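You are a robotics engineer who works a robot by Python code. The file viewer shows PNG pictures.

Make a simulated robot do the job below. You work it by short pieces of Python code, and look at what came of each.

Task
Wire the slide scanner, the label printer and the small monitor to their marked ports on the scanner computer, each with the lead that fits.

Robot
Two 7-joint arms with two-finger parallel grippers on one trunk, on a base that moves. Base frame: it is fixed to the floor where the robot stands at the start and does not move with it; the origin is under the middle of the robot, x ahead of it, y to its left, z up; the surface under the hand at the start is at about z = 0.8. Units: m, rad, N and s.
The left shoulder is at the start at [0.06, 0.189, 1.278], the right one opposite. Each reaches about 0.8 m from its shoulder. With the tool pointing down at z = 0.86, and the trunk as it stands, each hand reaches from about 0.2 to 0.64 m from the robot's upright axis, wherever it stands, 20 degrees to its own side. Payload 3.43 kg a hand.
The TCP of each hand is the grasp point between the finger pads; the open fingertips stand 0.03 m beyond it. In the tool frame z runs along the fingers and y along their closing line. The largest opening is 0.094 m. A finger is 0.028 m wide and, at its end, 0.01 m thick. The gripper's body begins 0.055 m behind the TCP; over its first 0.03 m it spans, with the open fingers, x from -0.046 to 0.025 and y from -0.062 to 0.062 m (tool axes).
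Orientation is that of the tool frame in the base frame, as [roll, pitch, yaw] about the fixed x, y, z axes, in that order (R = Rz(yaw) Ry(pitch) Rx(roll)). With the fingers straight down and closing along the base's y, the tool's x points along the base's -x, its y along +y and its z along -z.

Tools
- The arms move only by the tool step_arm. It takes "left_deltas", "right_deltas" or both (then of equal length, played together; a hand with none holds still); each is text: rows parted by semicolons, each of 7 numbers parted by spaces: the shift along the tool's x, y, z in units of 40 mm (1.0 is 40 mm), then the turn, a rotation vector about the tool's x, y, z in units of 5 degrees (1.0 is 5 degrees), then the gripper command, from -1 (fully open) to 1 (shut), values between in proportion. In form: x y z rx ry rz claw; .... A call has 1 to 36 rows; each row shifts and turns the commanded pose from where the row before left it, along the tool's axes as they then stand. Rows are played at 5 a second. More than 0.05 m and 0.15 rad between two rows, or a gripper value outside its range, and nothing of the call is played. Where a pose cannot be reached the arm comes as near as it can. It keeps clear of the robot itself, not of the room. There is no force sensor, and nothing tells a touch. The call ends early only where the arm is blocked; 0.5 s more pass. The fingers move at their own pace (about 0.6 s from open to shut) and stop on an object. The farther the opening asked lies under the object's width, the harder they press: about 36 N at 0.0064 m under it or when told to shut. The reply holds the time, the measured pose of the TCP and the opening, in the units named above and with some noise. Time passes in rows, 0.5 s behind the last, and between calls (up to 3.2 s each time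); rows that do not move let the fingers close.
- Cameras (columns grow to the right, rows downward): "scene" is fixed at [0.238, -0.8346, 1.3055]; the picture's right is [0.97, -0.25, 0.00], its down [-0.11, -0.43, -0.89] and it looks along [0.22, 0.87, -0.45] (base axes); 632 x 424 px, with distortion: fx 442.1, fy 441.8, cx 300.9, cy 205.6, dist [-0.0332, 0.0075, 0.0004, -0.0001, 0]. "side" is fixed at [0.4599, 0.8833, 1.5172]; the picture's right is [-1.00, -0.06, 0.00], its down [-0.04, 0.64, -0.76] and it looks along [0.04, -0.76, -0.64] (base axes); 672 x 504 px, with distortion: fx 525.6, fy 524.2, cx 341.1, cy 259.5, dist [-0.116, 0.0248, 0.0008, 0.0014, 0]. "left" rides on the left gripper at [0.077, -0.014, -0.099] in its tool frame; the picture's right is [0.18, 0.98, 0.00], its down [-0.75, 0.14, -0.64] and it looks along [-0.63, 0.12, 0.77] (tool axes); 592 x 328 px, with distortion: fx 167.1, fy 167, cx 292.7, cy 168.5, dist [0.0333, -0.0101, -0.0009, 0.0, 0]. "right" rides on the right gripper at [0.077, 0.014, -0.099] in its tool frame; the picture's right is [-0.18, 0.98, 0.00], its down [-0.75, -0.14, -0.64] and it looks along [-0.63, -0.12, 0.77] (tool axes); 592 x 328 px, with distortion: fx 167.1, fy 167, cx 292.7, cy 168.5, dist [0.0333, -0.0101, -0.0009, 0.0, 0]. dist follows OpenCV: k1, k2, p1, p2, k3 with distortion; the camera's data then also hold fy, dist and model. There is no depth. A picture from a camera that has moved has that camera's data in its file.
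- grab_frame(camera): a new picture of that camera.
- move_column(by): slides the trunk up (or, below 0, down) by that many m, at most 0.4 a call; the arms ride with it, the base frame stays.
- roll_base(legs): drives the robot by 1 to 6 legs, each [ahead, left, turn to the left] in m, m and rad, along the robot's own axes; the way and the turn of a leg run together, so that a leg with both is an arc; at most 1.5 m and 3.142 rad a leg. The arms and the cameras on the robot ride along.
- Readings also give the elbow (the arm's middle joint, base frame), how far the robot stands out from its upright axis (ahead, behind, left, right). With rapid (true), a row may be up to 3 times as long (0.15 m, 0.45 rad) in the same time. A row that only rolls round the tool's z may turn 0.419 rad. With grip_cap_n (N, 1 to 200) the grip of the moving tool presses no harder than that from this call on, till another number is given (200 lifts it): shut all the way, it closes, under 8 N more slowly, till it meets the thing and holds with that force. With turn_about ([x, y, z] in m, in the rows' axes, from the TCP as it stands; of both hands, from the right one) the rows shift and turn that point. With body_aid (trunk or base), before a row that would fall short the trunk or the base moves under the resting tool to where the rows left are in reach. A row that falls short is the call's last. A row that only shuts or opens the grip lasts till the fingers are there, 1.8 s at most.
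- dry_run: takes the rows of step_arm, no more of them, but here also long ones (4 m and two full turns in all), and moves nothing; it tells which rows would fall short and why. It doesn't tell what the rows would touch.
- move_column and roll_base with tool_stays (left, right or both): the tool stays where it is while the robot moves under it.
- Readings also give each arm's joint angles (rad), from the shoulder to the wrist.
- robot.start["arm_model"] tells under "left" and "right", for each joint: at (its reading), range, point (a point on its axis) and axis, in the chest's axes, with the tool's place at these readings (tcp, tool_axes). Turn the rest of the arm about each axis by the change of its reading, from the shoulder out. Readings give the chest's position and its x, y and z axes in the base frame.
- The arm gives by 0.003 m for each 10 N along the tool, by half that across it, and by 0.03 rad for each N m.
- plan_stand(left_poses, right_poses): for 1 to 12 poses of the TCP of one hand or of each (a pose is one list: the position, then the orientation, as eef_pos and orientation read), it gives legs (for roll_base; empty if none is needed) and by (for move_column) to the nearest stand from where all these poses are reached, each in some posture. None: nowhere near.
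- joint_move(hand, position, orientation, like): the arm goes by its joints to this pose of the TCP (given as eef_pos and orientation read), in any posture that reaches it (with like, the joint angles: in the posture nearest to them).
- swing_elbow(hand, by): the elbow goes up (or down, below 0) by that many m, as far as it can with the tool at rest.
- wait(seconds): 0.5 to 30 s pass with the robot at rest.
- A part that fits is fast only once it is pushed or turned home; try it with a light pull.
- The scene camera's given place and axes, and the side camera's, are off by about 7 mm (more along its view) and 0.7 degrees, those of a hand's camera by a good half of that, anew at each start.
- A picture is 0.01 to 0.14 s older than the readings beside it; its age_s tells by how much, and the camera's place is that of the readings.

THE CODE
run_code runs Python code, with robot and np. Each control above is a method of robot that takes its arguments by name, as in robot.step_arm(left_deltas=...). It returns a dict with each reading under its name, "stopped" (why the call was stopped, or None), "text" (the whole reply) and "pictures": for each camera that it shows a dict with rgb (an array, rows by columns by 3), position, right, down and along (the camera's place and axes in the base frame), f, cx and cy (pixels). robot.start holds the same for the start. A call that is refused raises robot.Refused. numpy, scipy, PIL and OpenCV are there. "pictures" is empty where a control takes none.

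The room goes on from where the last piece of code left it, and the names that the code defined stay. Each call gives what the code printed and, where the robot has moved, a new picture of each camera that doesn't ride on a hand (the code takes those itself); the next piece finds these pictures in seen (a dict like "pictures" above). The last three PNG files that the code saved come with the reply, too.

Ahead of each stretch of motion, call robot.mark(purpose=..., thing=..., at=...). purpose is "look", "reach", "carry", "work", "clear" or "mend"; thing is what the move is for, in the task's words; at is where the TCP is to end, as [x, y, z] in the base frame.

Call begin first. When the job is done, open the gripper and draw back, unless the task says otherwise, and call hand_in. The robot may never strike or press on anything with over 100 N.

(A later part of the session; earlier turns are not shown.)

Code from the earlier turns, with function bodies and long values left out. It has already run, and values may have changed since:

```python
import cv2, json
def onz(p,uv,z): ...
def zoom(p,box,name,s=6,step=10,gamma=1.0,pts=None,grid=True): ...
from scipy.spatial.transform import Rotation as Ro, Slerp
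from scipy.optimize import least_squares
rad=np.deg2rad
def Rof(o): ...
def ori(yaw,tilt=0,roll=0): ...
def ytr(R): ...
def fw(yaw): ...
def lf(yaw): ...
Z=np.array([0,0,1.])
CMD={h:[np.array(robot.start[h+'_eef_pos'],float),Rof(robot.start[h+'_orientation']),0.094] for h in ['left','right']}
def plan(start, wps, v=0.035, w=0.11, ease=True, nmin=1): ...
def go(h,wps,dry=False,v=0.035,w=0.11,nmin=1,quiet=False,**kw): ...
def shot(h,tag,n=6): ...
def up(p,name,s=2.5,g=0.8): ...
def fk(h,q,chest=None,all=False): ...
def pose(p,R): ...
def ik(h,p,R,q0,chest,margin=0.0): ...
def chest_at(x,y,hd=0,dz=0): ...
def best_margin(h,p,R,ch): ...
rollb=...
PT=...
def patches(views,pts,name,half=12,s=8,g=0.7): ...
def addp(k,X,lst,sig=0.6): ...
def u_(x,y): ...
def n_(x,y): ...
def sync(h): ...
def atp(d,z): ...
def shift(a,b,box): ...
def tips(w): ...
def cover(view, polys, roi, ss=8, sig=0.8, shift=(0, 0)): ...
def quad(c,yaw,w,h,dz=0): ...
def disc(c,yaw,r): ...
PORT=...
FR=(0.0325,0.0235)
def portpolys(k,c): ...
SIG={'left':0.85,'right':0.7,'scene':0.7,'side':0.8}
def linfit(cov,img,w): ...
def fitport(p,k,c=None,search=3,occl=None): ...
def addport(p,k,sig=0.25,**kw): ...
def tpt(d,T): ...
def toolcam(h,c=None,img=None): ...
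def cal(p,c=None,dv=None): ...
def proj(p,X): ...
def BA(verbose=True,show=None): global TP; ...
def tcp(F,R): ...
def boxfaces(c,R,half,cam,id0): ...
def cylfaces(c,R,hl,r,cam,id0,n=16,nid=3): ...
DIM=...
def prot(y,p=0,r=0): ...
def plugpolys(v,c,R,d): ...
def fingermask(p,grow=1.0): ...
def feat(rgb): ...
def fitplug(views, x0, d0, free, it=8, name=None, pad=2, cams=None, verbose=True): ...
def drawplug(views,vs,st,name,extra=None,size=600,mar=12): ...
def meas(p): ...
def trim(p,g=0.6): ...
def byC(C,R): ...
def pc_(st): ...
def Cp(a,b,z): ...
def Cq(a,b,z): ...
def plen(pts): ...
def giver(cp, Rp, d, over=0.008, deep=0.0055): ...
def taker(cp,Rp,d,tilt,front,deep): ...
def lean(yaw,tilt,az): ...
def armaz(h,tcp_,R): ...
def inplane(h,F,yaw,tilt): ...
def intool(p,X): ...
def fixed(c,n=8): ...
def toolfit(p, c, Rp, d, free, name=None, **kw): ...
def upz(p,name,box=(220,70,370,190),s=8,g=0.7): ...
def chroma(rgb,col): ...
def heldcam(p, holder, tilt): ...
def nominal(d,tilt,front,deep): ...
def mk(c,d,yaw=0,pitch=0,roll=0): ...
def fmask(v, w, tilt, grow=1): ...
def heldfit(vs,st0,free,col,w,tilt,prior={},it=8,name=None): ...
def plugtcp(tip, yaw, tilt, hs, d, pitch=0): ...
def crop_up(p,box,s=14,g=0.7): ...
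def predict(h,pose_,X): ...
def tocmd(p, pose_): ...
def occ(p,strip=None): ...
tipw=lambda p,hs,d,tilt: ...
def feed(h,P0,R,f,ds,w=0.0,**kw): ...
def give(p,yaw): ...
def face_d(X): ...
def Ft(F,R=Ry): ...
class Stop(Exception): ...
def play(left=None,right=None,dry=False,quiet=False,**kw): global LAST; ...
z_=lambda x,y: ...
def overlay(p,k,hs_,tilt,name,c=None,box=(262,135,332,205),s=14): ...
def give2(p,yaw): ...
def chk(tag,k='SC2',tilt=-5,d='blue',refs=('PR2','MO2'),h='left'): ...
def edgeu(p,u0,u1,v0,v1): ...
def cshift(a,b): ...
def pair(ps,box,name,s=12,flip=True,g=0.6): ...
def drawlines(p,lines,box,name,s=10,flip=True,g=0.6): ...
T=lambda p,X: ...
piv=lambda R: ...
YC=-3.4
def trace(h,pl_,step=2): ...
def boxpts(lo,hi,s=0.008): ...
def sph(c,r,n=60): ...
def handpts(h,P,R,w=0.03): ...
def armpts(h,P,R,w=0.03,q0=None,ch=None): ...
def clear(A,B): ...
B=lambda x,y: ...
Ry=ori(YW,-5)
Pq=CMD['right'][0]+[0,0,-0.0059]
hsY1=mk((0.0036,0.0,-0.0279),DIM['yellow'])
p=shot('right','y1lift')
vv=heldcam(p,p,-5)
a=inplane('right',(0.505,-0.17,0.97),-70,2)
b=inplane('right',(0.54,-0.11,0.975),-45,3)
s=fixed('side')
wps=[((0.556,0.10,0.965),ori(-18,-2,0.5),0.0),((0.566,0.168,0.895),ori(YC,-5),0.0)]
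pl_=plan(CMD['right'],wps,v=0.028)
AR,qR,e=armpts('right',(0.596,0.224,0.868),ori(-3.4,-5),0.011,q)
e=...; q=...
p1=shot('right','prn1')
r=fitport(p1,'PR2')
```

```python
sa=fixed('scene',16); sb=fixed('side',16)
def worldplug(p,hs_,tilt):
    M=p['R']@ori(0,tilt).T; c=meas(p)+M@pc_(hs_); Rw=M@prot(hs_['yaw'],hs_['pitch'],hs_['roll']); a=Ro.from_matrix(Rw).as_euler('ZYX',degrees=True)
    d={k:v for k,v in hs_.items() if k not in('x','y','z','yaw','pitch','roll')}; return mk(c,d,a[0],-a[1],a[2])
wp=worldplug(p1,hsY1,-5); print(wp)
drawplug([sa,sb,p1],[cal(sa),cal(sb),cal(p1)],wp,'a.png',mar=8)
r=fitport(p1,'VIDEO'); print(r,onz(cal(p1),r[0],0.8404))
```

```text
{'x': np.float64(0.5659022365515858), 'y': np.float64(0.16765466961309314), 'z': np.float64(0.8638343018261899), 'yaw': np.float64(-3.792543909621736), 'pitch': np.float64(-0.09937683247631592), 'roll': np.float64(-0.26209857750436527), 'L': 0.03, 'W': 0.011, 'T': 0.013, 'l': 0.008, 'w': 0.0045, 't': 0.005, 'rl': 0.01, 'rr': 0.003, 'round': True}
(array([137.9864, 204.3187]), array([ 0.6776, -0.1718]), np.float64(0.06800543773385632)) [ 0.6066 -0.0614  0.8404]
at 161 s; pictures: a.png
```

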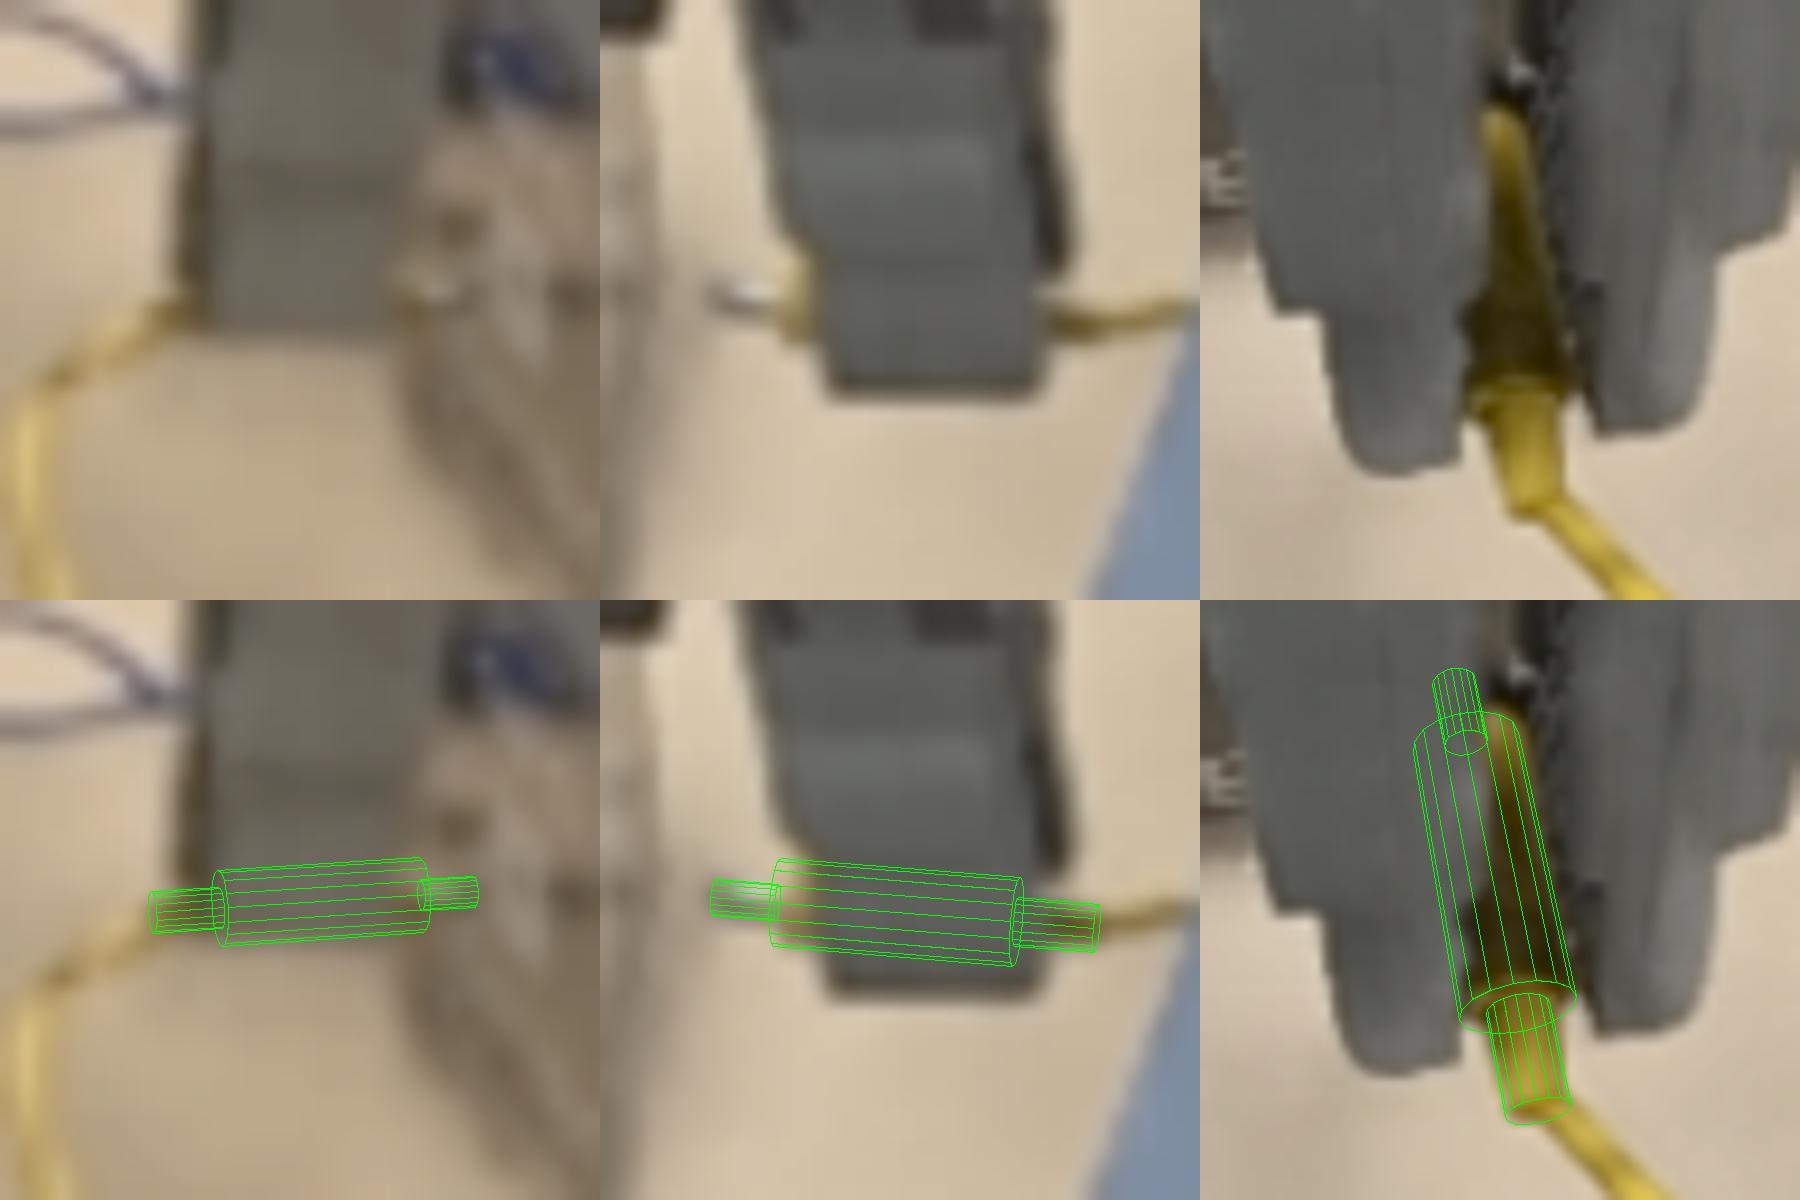

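```python
hs=hsY1; PT['PR2']=np.array([0.6158,0.2224,0.8404]); f=fw(YC)
Pd,Rd=plugtcp(PT['PR2']-0.008*f,YC,-5,hs,DIM['yellow']); Pc,Rc_=tocmd(p1,(Pd,Rd)); print(Pd,Pc,ytr(Rc_))
prr=plan(CMD['right'],[(Pc+[-0.003,-0.012,0.005],Rc_,0.0),(Pc,Rc_,0.0)],v=0.018)
RL=ori(-70,0); PL=np.array([0.738,0.295,0.915])
pll=plan(CMD['left'],[(PL+[0,0,0.006],RL,0.04)],v=0.015,w=0.06)+[[PL+[0,0,d],RL,0.04] for d in (0.0,-0.004,-0.008)]
play(left=pll,right=prr,dry=True)
robot.mark(purpose='carry',thing='yellow plug to the PRINTER port, left hand steadying the computer',at=[float(x) for x in Pd])
play(left=pll,right=prr)
def chk(tag,k,refs,h='right',tilt=-5,ref=None):
    p=shot(h,tag); print('give',give(p,PORT[k]['yaw'])); y=PORT[k]['yaw']
    t=tipw(p,hs,hs,tilt); print('tip rel',((t-PT[k])@np.array([fw(y),lf(y),Z]).T*1000).round(1))
    for q in refs:
        r=fitport(p,q)
        if r is not None: X=onz(cal(p),r[0],0.8404); print(q,r[0].round(2),round(r[2],2),X,'-> tip rel by it',((t-PT[k]-X+PT[q])@np.array([fw(y),lf(y),Z]).T*1000).round(1))
    s=fixed('side')
    if ref is not None: print('computer',shift(ref,s,(256,366,274,386))[0].round(2),shift(ref,s,(160,318,180,345))[0].round(2))
    return p,s
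PT['MO2']=PT['PR2']-0.0845*lf(YC)
p2,sd2=chk('prn2','PR2',['MO2','VIDEO']); up(p2,'a.png'); overlay(p2,'PR2',hs,-5,'b.png')
```

```text
[0.5813 0.2245 0.8683] [0.5846 0.2247 0.8718] [-3.0075 -4.8988  0.2614]
every row is in reach
left t 163.0 pos [0.7381 0.2971 0.9148] ytr [-70.1  -0.    0.1] err mm [0.1 2.1 7.8] rot [ 0.03 -0.09 -0.11] grip 0.0399 stopped None
right t 163.0 pos [0.5803 0.2251 0.8674] ytr [-3.2 -5.   0.1] err mm [-4.3  0.4 -4.4] rot [-0.11  0.15 -0.19] grip 0.0106 stopped None
give (array([-4.1,  0.5, -4.4]), array([-0.11,  0.14, -0.19]))
tip rel [-8.8  1.1 -0.9]
MO2 [221.81 190.4 ] 0.08 [0.6099 0.138  0.8404] -> tip rel by it [-7.9  1.2 -0.9]
VIDEO [ 69.1  216.41] 0.07 [ 0.6065 -0.0605  0.8404] -> tip rel by it [-8.6 -0.9 -0.8]
at 163 s; pictures: scene, side, a.png, b.png
```

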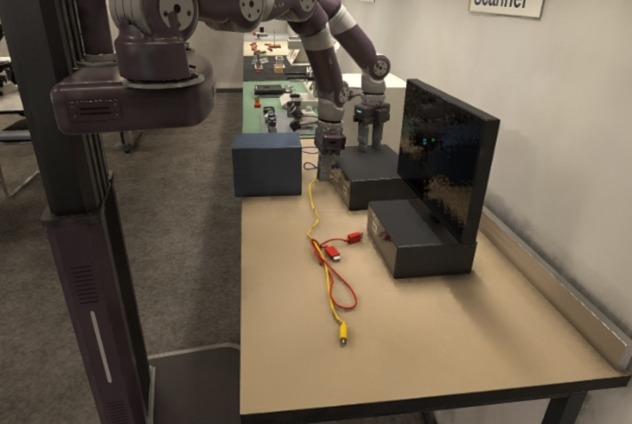

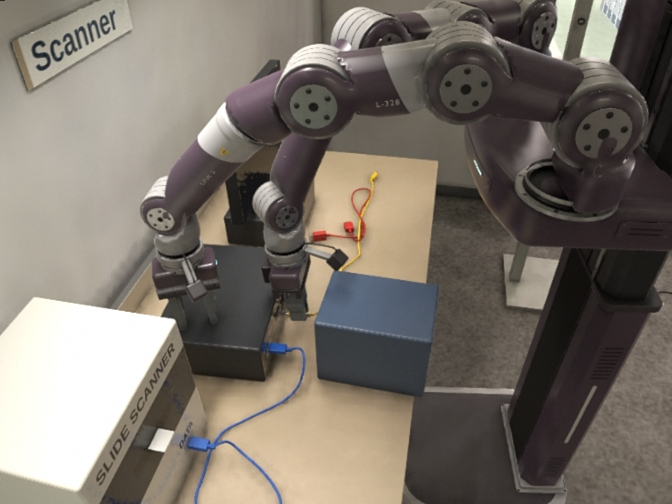

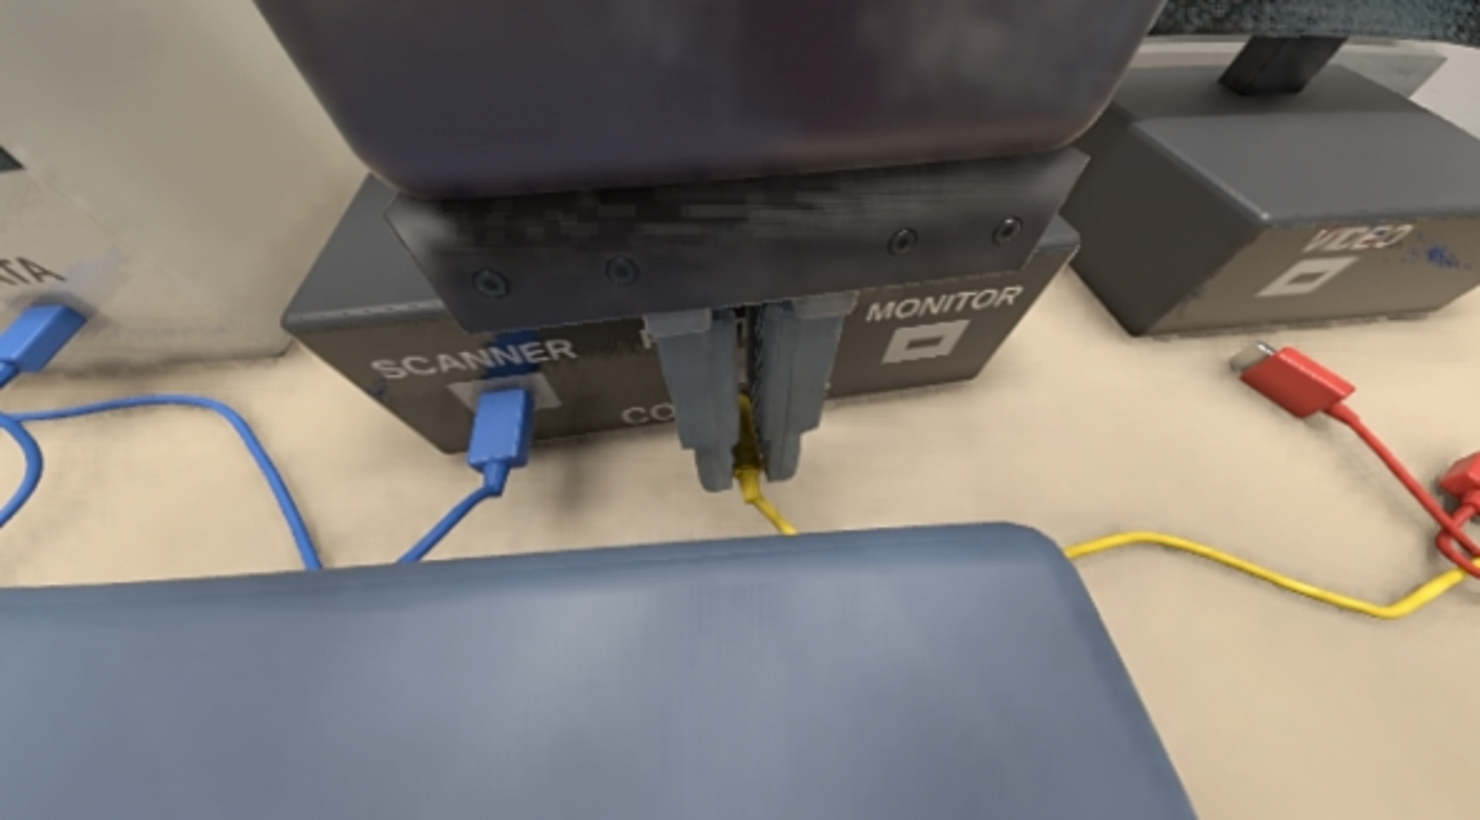

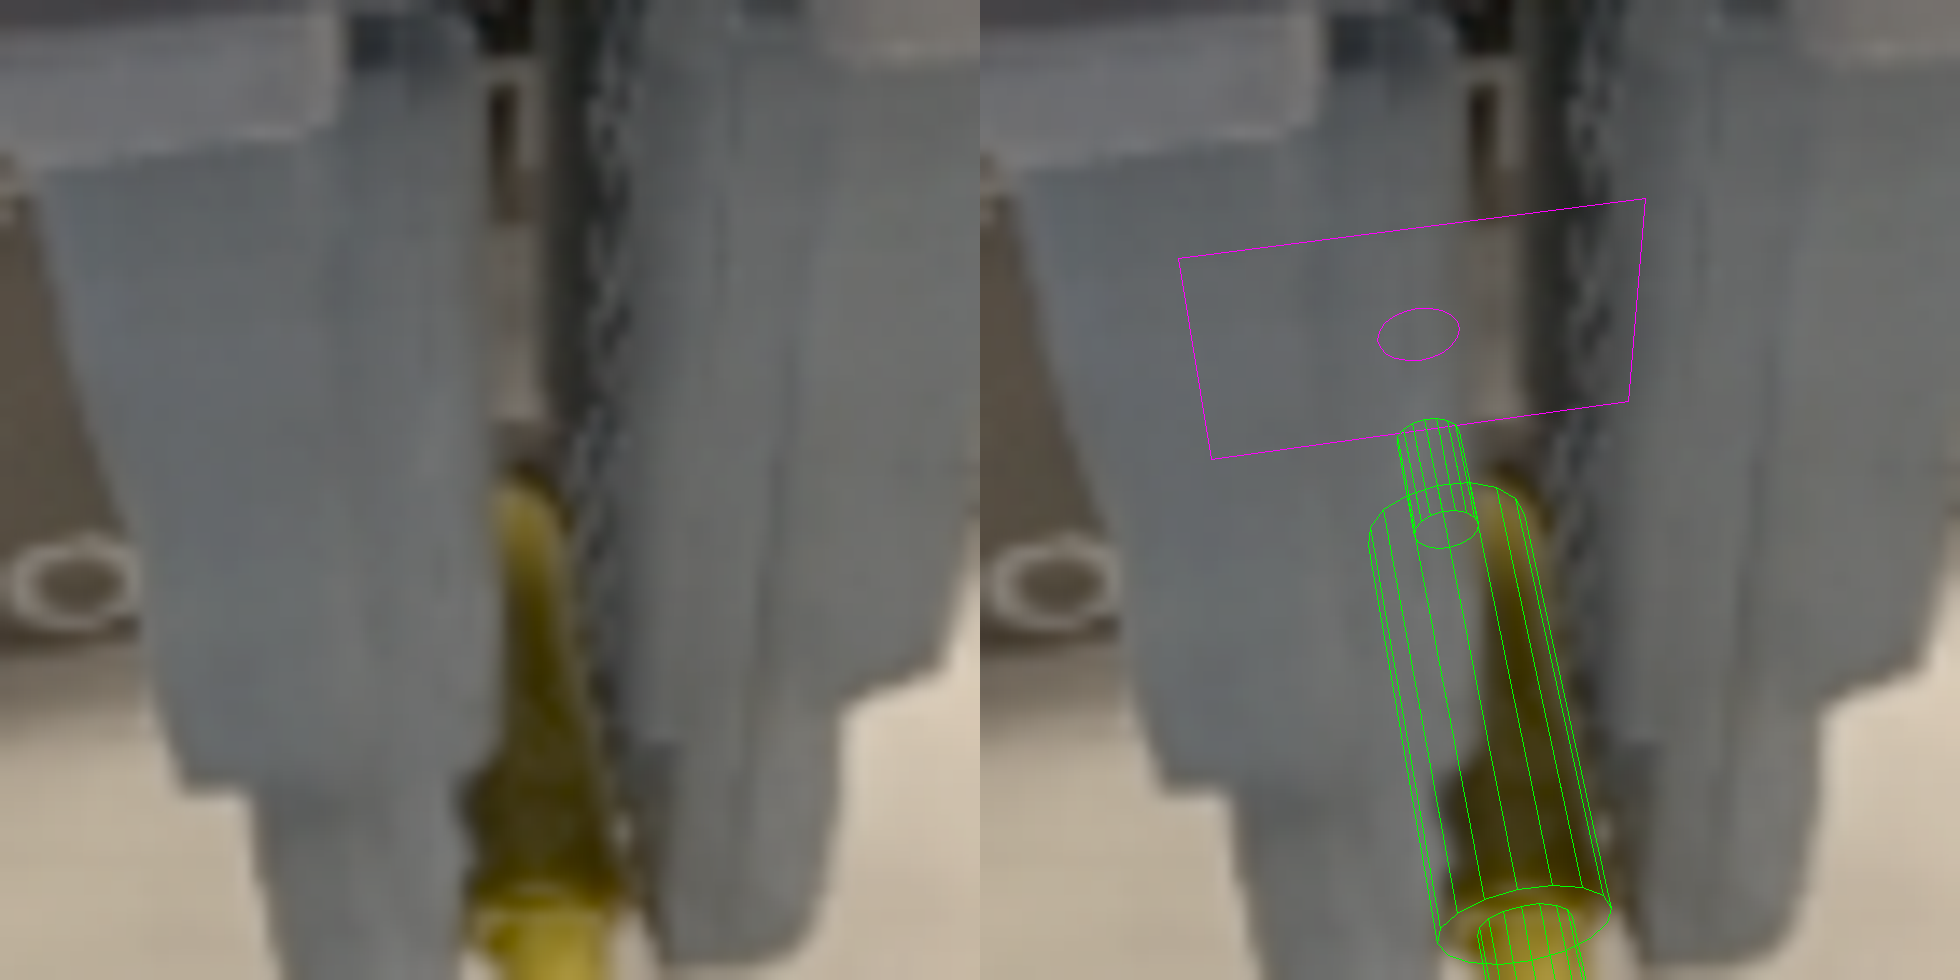

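```python
def bluemask(p,it=2):
    a=p['rgb'].astype(int); m=((a[...,2]-a[...,0])>30).astype(np.uint8); return cv2.dilate(m,np.ones((3,3),np.uint8),iterations=it).astype(float)
PT['SC2']=PT['PR2']+0.0845*lf(YC)
def fitframe(p,k,occl,c=None):
    # frame only, no hole
    v=cal(p); c=PT[k] if c is None else c; polys=portpolys(k,c)[:1]; uv=proj(v,quad(c,PORT[k]['yaw'],FR[0]+0.008,FR[1]+0.006))
    roi=(int(uv[:,0].min())-4,int(uv[:,1].min())-4,int(uv[:,0].max())+5,int(uv[:,1].max())+5); img=p['rgb'][roi[1]:roi[3],roi[0]:roi[2]].astype(float); s=np.zeros(2)
    for it in range(8):
        w=cover(v,[(1,quad(c,PORT[k]['yaw'],FR[0]+0.008,FR[1]+0.005))],roi,shift=s,sig=0.4)[1]*(1-occl[roi[1]:roi[3],roi[0]:roi[2]])
        g=lambda s: linfit(cover(v,polys,roi,ss=12,sig=SIG[p['hand']],shift=s),img,w)[0].ravel()
        J=np.stack([(g(s+d)-g(s-d))/0.5 for d in np.eye(2)*0.25],1); s=s-np.clip(np.linalg.lstsq(J,g(s),rcond=None)[0],-.7,.7)
    return proj(v,c)+s,s
obs=[]
for p in (p1,p2):
    r=fitframe(p,'SC2',bluemask(p)); print(p['tag'],r,onz(cal(p),r[0],0.8404)); obs.append((p,'SC2',r[0],0.4))
    obs.append((p,'VIDEO',fitport(p,'VIDEO')[0],0.3))
obs+=[(p1,'PR2',fitport(p1,'PR2')[0],0.25),(p2,'MO2',fitport(p2,'MO2')[0],0.25)]
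def mini(obs,views,PRc,yaw,sp=0.0846):
    def pts(x): return {'PR2':x[:3],'SC2':x[:3]+x[4]*lf(x[3]),'MO2':x[:3]-x[4]*lf(x[3]),'VIDEO':x[5:8]}
    def g(x):
        P=pts(x); dv=x[8:].reshape(-1,6); out=[(proj(cal(p,dv=dv[[id(q) for q in views].index(id(p))]),P[k])-uv)/s for p,k,uv,s in obs]
        return np.r_[np.concatenate(out),(x[2]-0.8404)/0.0006,(x[7]-x[2])/0.0001,(x[4]-sp)/0.0004,(x[5:7]-PT['VIDEO'][:2])/0.001,(dv/np.array([.0006]*3+[.002]*3)).ravel()]
    s=least_squares(g,np.r_[PRc,yaw,sp,PT['VIDEO'],np.zeros(6*len(views))],x_scale=0.001); x=s.x
    print('PR',x[:3],'yaw',x[3].round(2),'sp',x[4].round(4),'res',s.fun[:2*len(obs)].round(1)); return pts(x),x[3],x[8:].reshape(-1,6)
P_,yw_,dv=mini(obs,[p1,p2],PT['PR2'],YC); print(dv)
t=tipw(p2,hs,hs,-5)+dv[1,:3]; print('tip rel',((t-P_['PR2'])@np.array([fw(YC),lf(YC),Z]).T*1000).round(1))
overlay(p2,'SC2',hs,-5,'b.png',box=(365,140,420,190))
```

```text
prn1 (array([436.313 , 159.7608]), array([1.4758, 0.742 ])) [0.6222 0.3084 0.8404]
prn2 (array([388.4135, 168.7963]), array([ 0.629 , -0.2001])) [0.6207 0.3073 0.8404]
PR [0.6156 0.2222 0.8405] yaw -3.67 sp 0.085 res [-1.2 -0.4 -0.1  0.3  0.   0.1 -0.1 -0.   0.9 -0.1 -0.1  0.1]
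[[-0.      0.     -0.0004 -0.0019  0.0006  0.0003]
 [ 0.     -0.0002  0.0003 -0.0007 -0.0003 -0.0006]]
tip rel [-8.6  1.1 -0.7]
at 163 s; pictures: b.png
```

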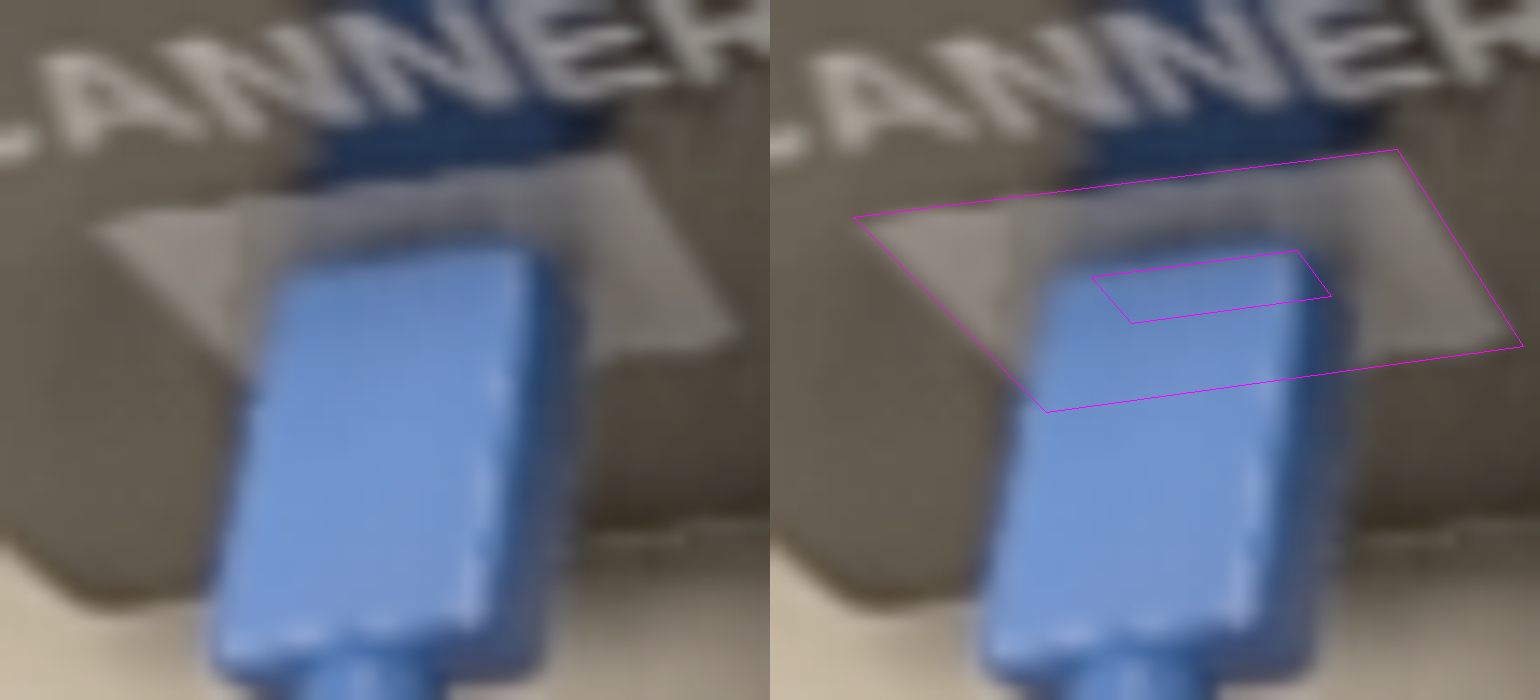

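```python
YC=-3.6; f=fw(YC)
for k in ['PR2','MO2','SC2']: PT[k]=P_[k]; PORT[k]['yaw']=YC
RI=Ro.from_euler('z',rad(-0.3)).as_matrix()@CMD['right'][1]; P0=CMD['right'][0]-0.0007*lf(YC)+0.0007*Z
g0=np.array([-3.9,0.3,-4.0])
robot.mark(purpose='work',thing='yellow plug into the PRINTER port',at=[float(x) for x in Pd+0.016*f])
feed('right',P0,RI,f,[0.002,0.005,0.007,0.009,0.0105,0.012,0.0135])
p3,sd3=chk('prn3','PR2',['MO2'],ref=sd2); overlay(p3,'PR2',hs,-5,'b.png'); pair([sd2,sd3],(262,295,312,330),'z.png',s=16,flip=False)
```

```text
give (array([-6.3,  0.4, -3. ]), array([-0.12,  0.6 , -0.12]))
tip rel [2.4 0.4 0.9]
MO2 [217.98 181.09] 0.08 [0.6091 0.138  0.8404] -> tip rel by it [ 3.5 -0.2  1. ]
computer [ 0.08 -0.05] [-0.01  0.01]
at 165 s; pictures: scene, side, b.png, z.png
```

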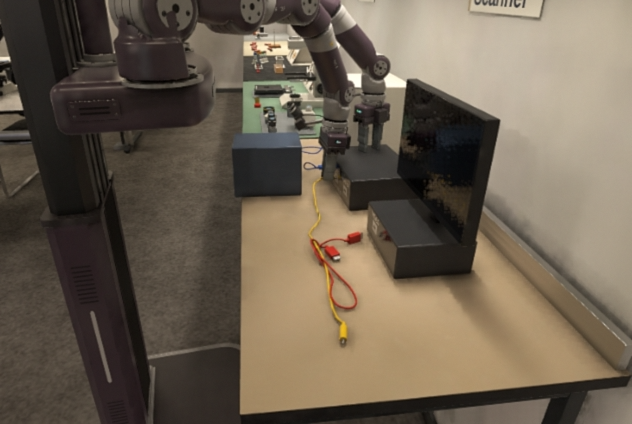

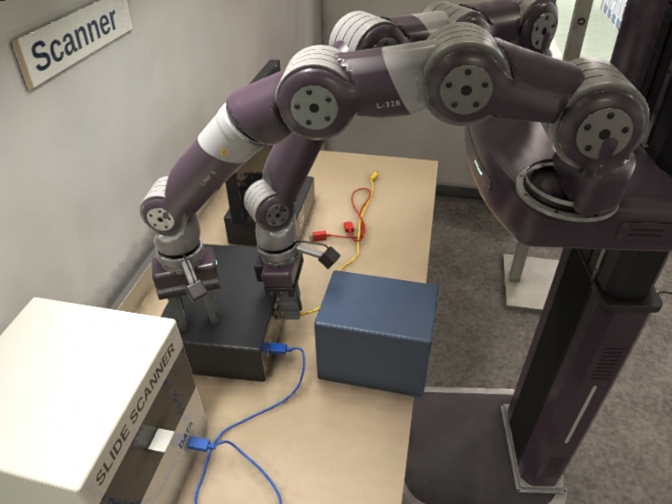

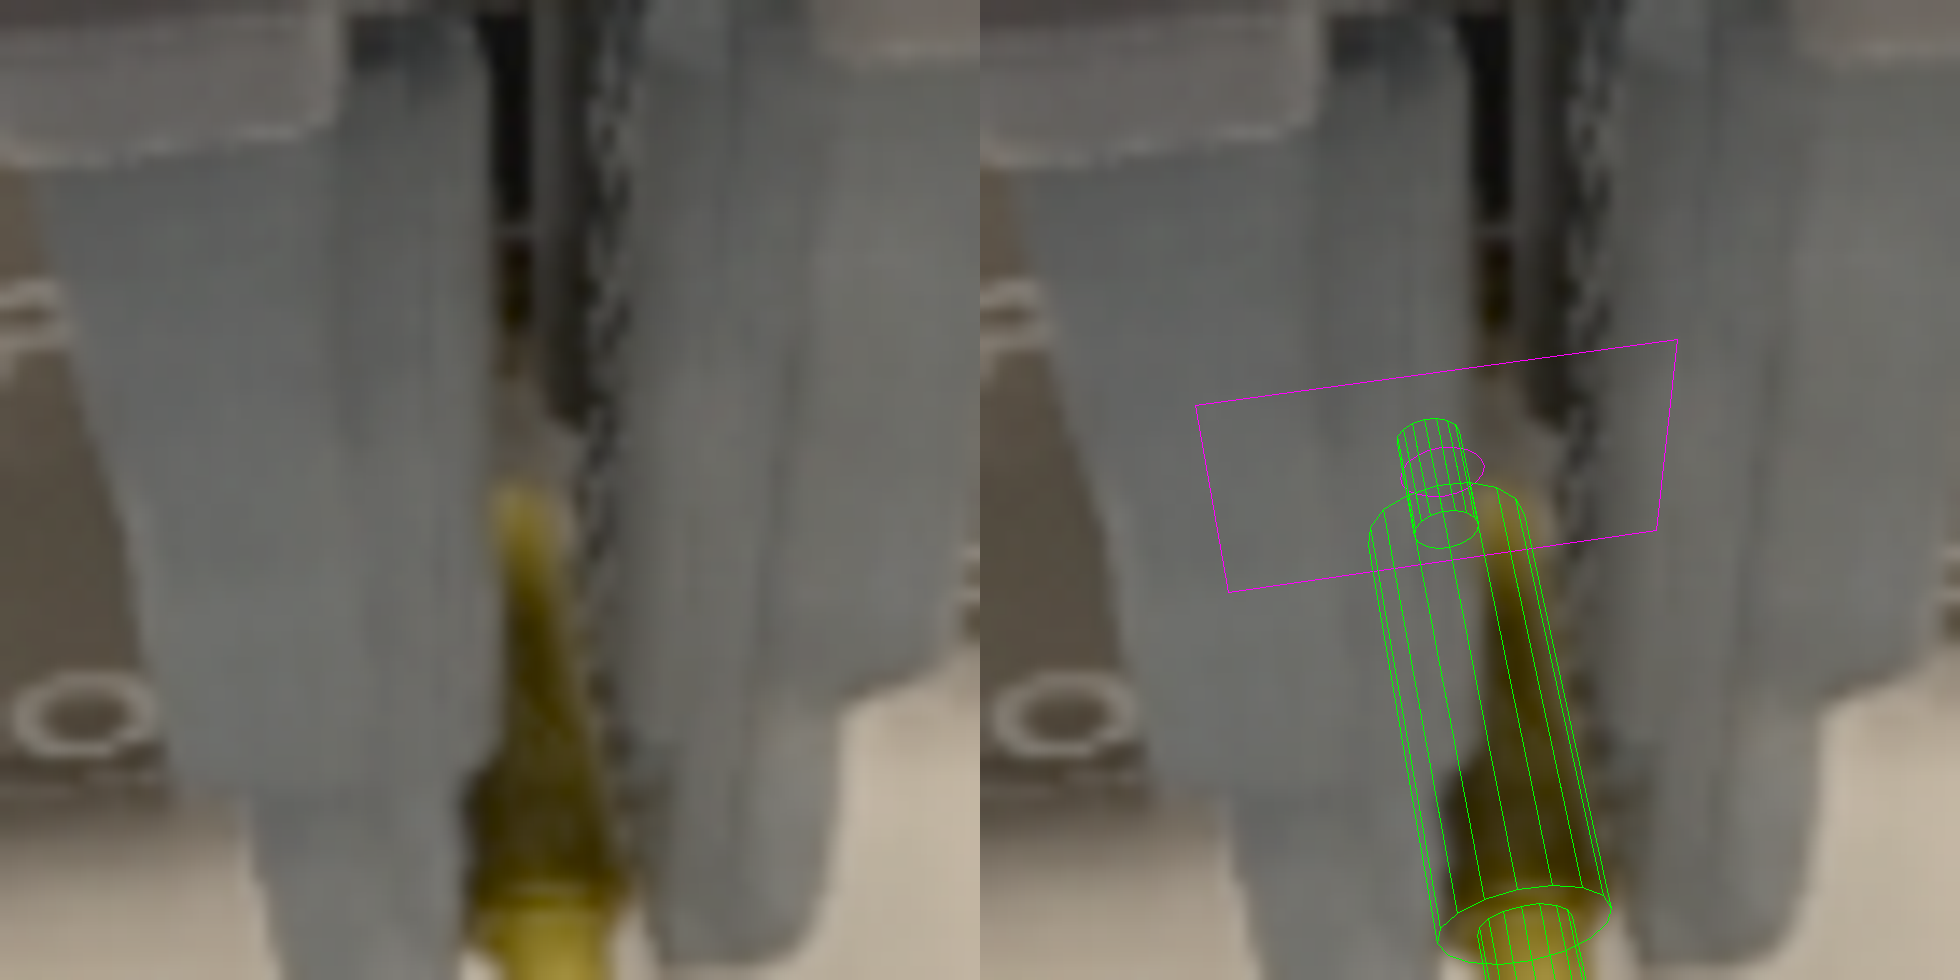

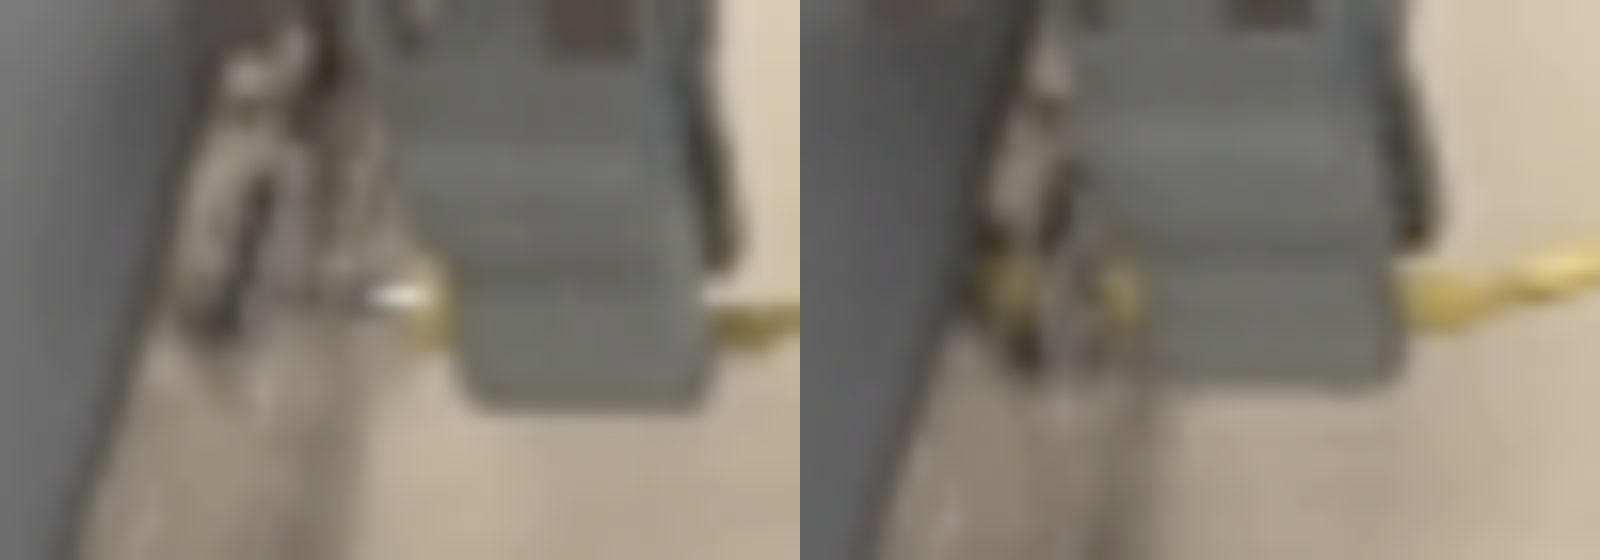

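```python
RI2=Ro.from_rotvec(-lf(YC)*rad(0.6)).as_matrix()@RI; piv=lambda R: R@ori(0,-5).T@(pc_(hs)+[0.02,0,0]); PB=P0+piv(RI)-piv(RI2)
feed('right',PB,RI2,f,[0.0155,0.0175,0.019,0.0205])
p4,sd4=chk('prn4','PR2',['MO2'],ref=sd2); overlay(p4,'PR2',hs,-5,'b.png'); pair([sd3,sd4],(262,295,312,330),'z.png',s=16,flip=False)
```

```text
give (array([-7.3, -0.2, -3.3]), array([-0.23,  1.09,  0.18]))
tip rel [ 8.2 -0.2  0.4]
MO2 [216.04 177.29] 0.07 [0.6106 0.137  0.8404] -> tip rel by it [7.7 0.2 0.5]
computer [-0.1  -0.23] [-0.02  0.01]
at 166 s; pictures: scene, side, b.png, z.png
```

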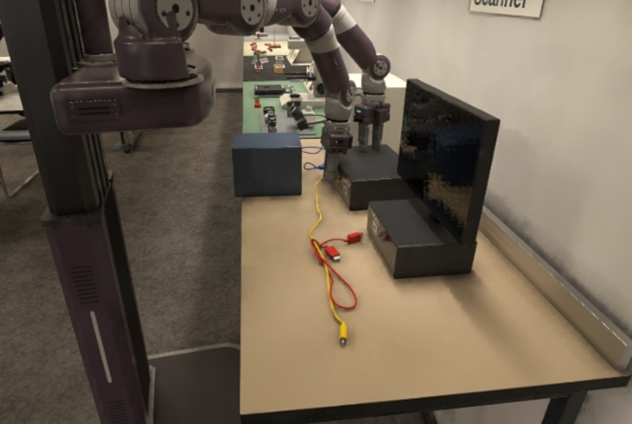

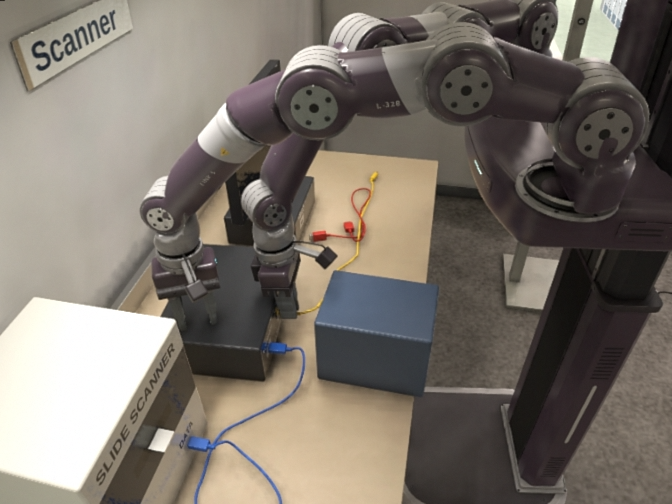

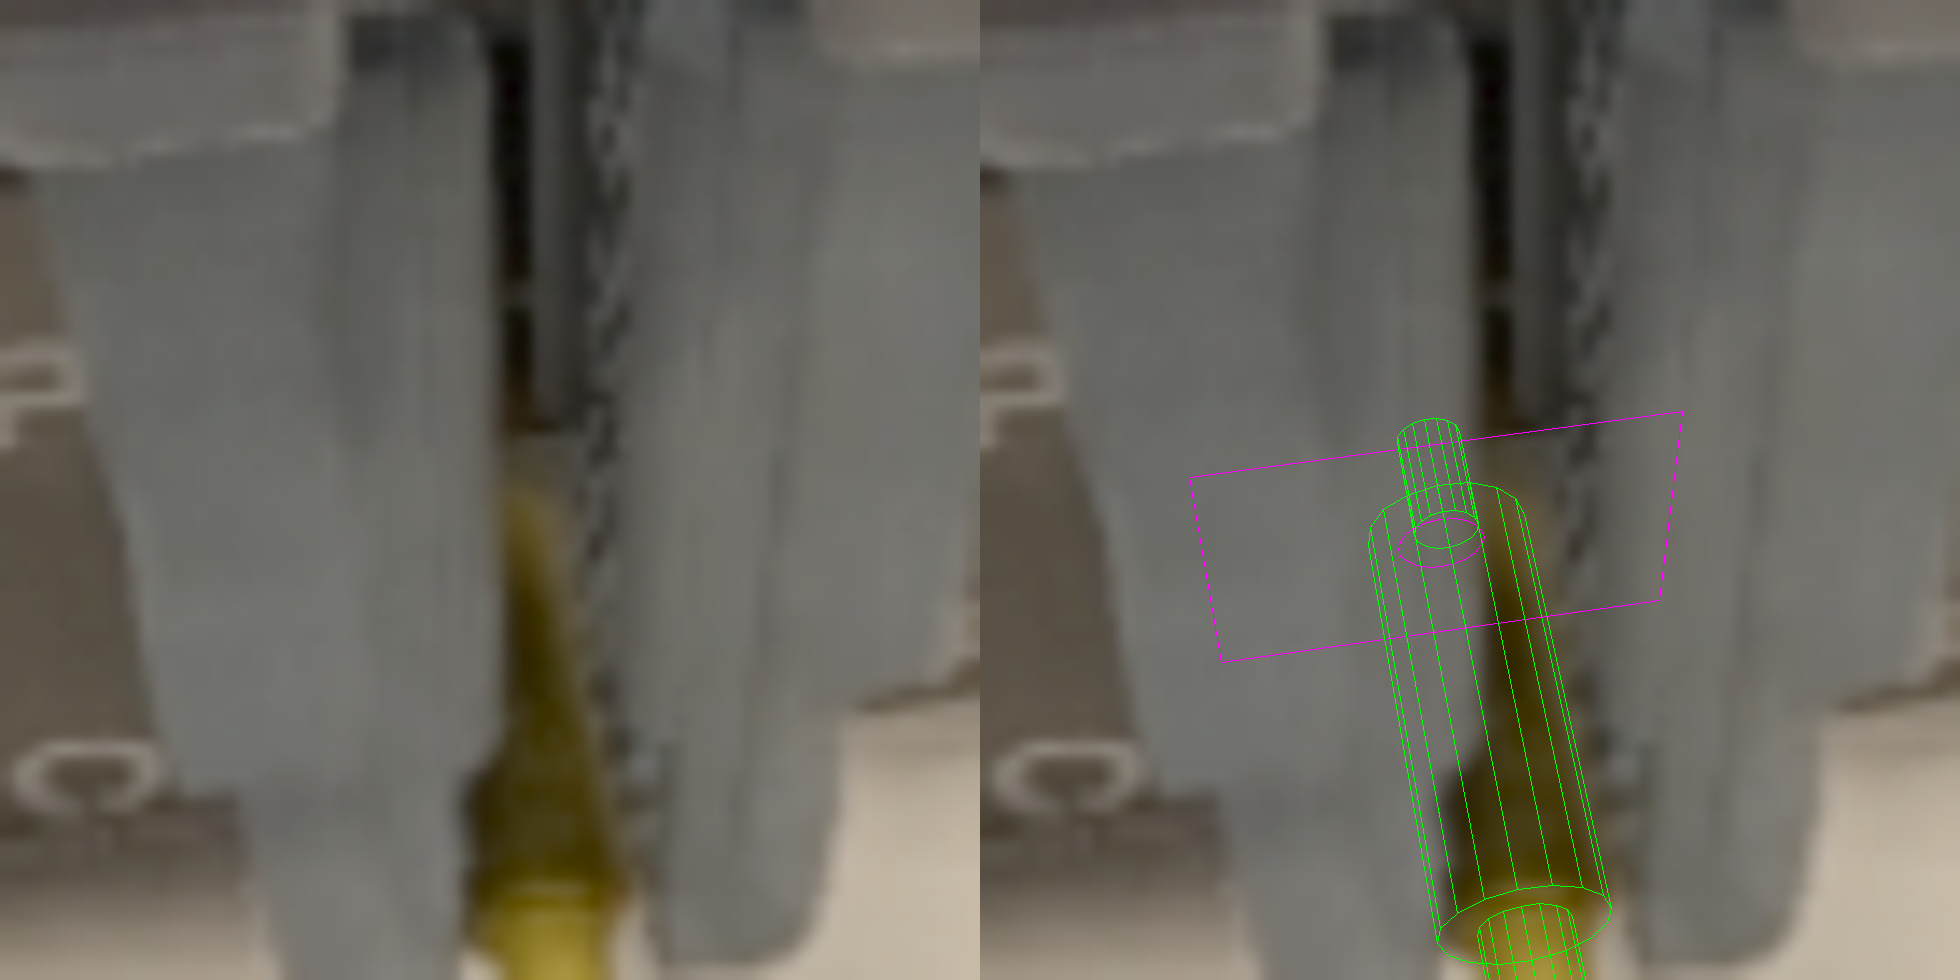

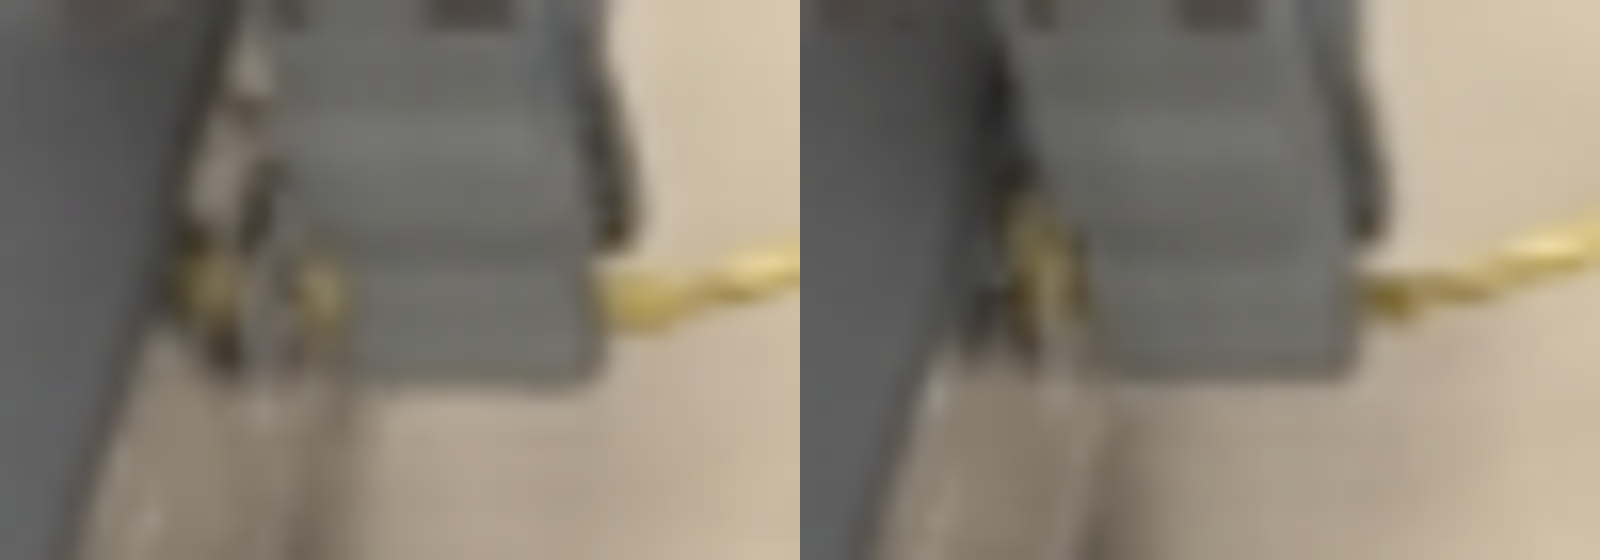

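```python
feed('right',PB,RI2,f,[0.0215,0.0225])
p5,sd5=chk('prn5','PR2',['MO2'],ref=sd2); pair([p4,p5],(277,140,312,190),'b.png',s=14); pair([sd4,sd5],(262,295,312,330),'z.png',s=16,flip=False)
```

```text
give (array([-8.5, -1.3, -2.8]), array([-0.53,  1.26,  0.03]))
tip rel [ 8.9 -1.5  0.8]
MO2 [216.21 177.44] 0.08 [0.612  0.1358 0.8404] -> tip rel by it [ 6.9 -0.   0.9]
computer [-0.42 -0.53] [-0.02  0.01]
at 167 s; pictures: scene, side, b.png, z.png
```

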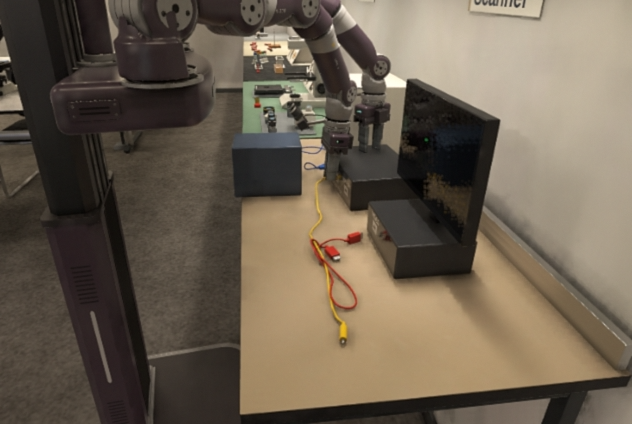

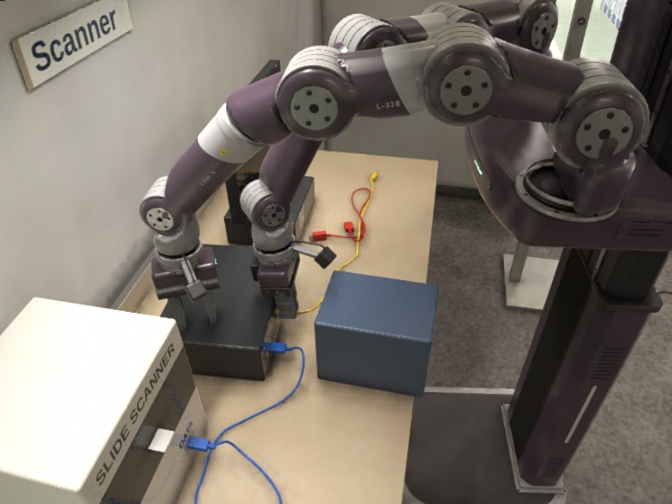

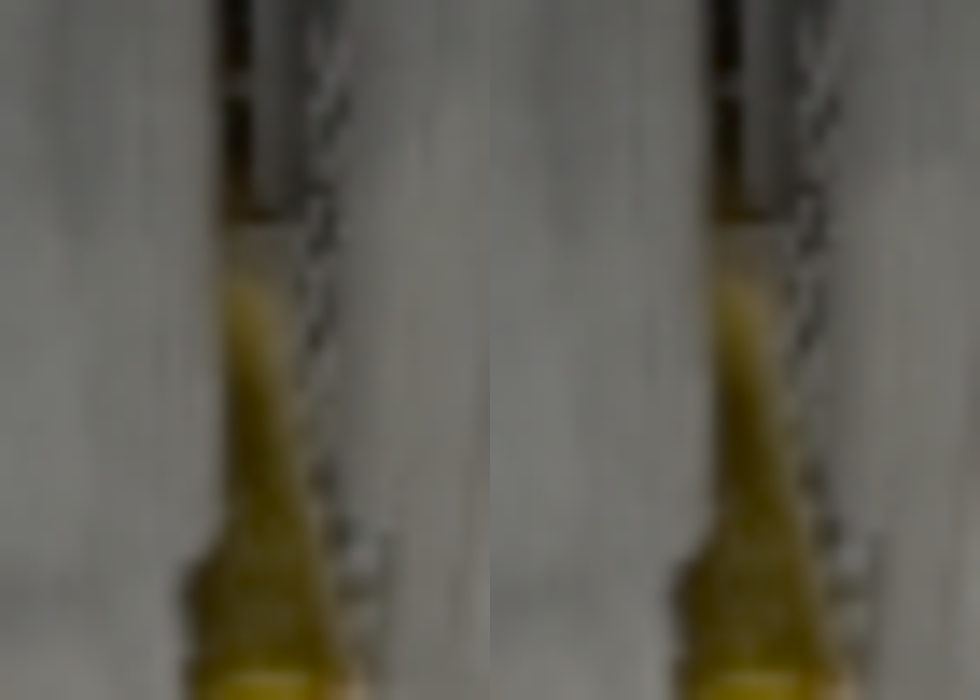

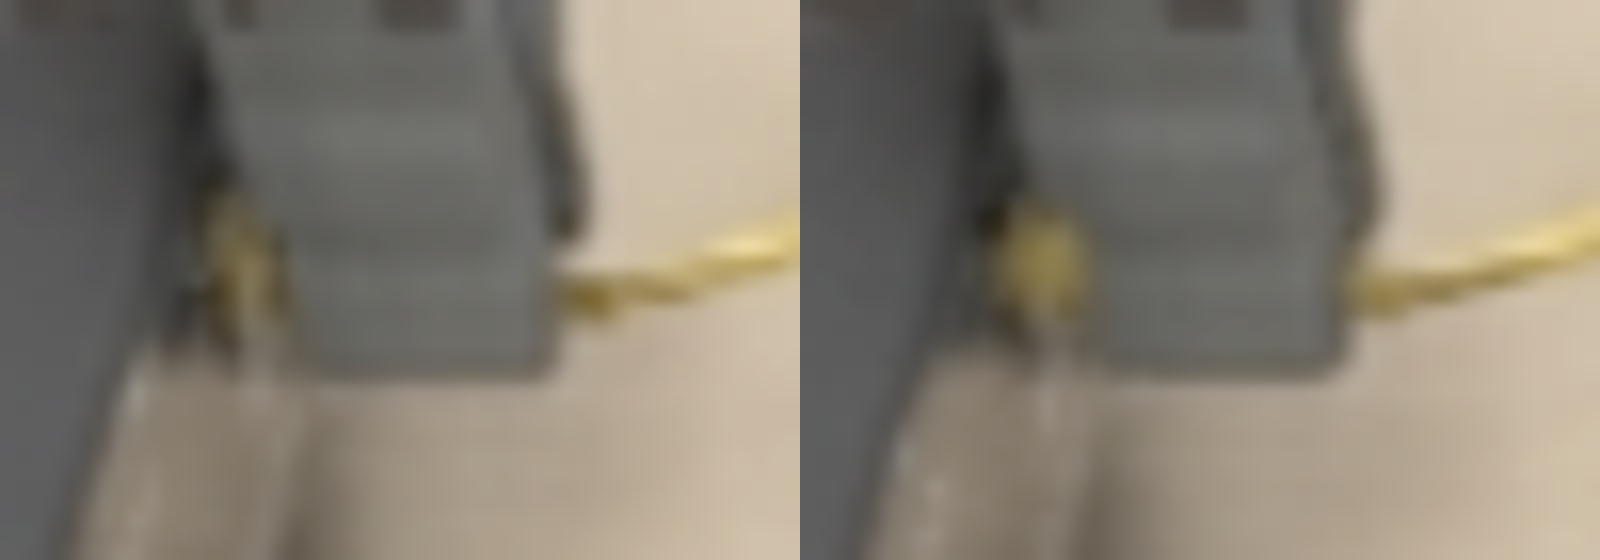

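```python
robot.mark(purpose='work',thing='light pull on the yellow plug in the PRINTER port',at=[float(x) for x in meas(p5)])
feed('right',PB-0.0008*lf(YC),RI,f,[0.019,0.017,0.016])
p6,sd6=chk('prn6','PR2',['MO2'],ref=sd2); pair([p5,p6],(277,140,312,190),'b.png',s=14); pair([sd5,sd6],(262,295,312,330),'z.png',s=16,flip=False)
sa=fixed('scene',16); zoom(sa,(295,222,375,362),'a.png',s=9,gamma=0.8)
```

```text
give (array([-1.2, -1.1, -3.3]), array([0.06, 0.26, 0.09]))
tip rel [ 9.9 -1.7  0.6]
MO2 [216.11 177.8 ] 0.08 [0.6121 0.1357 0.8404] -> tip rel by it [ 7.8 -0.2  0.7]
computer [-0.44 -0.52] [-0.01  0.  ]
at 168 s; pictures: scene, side, b.png, z.png, a.png
```

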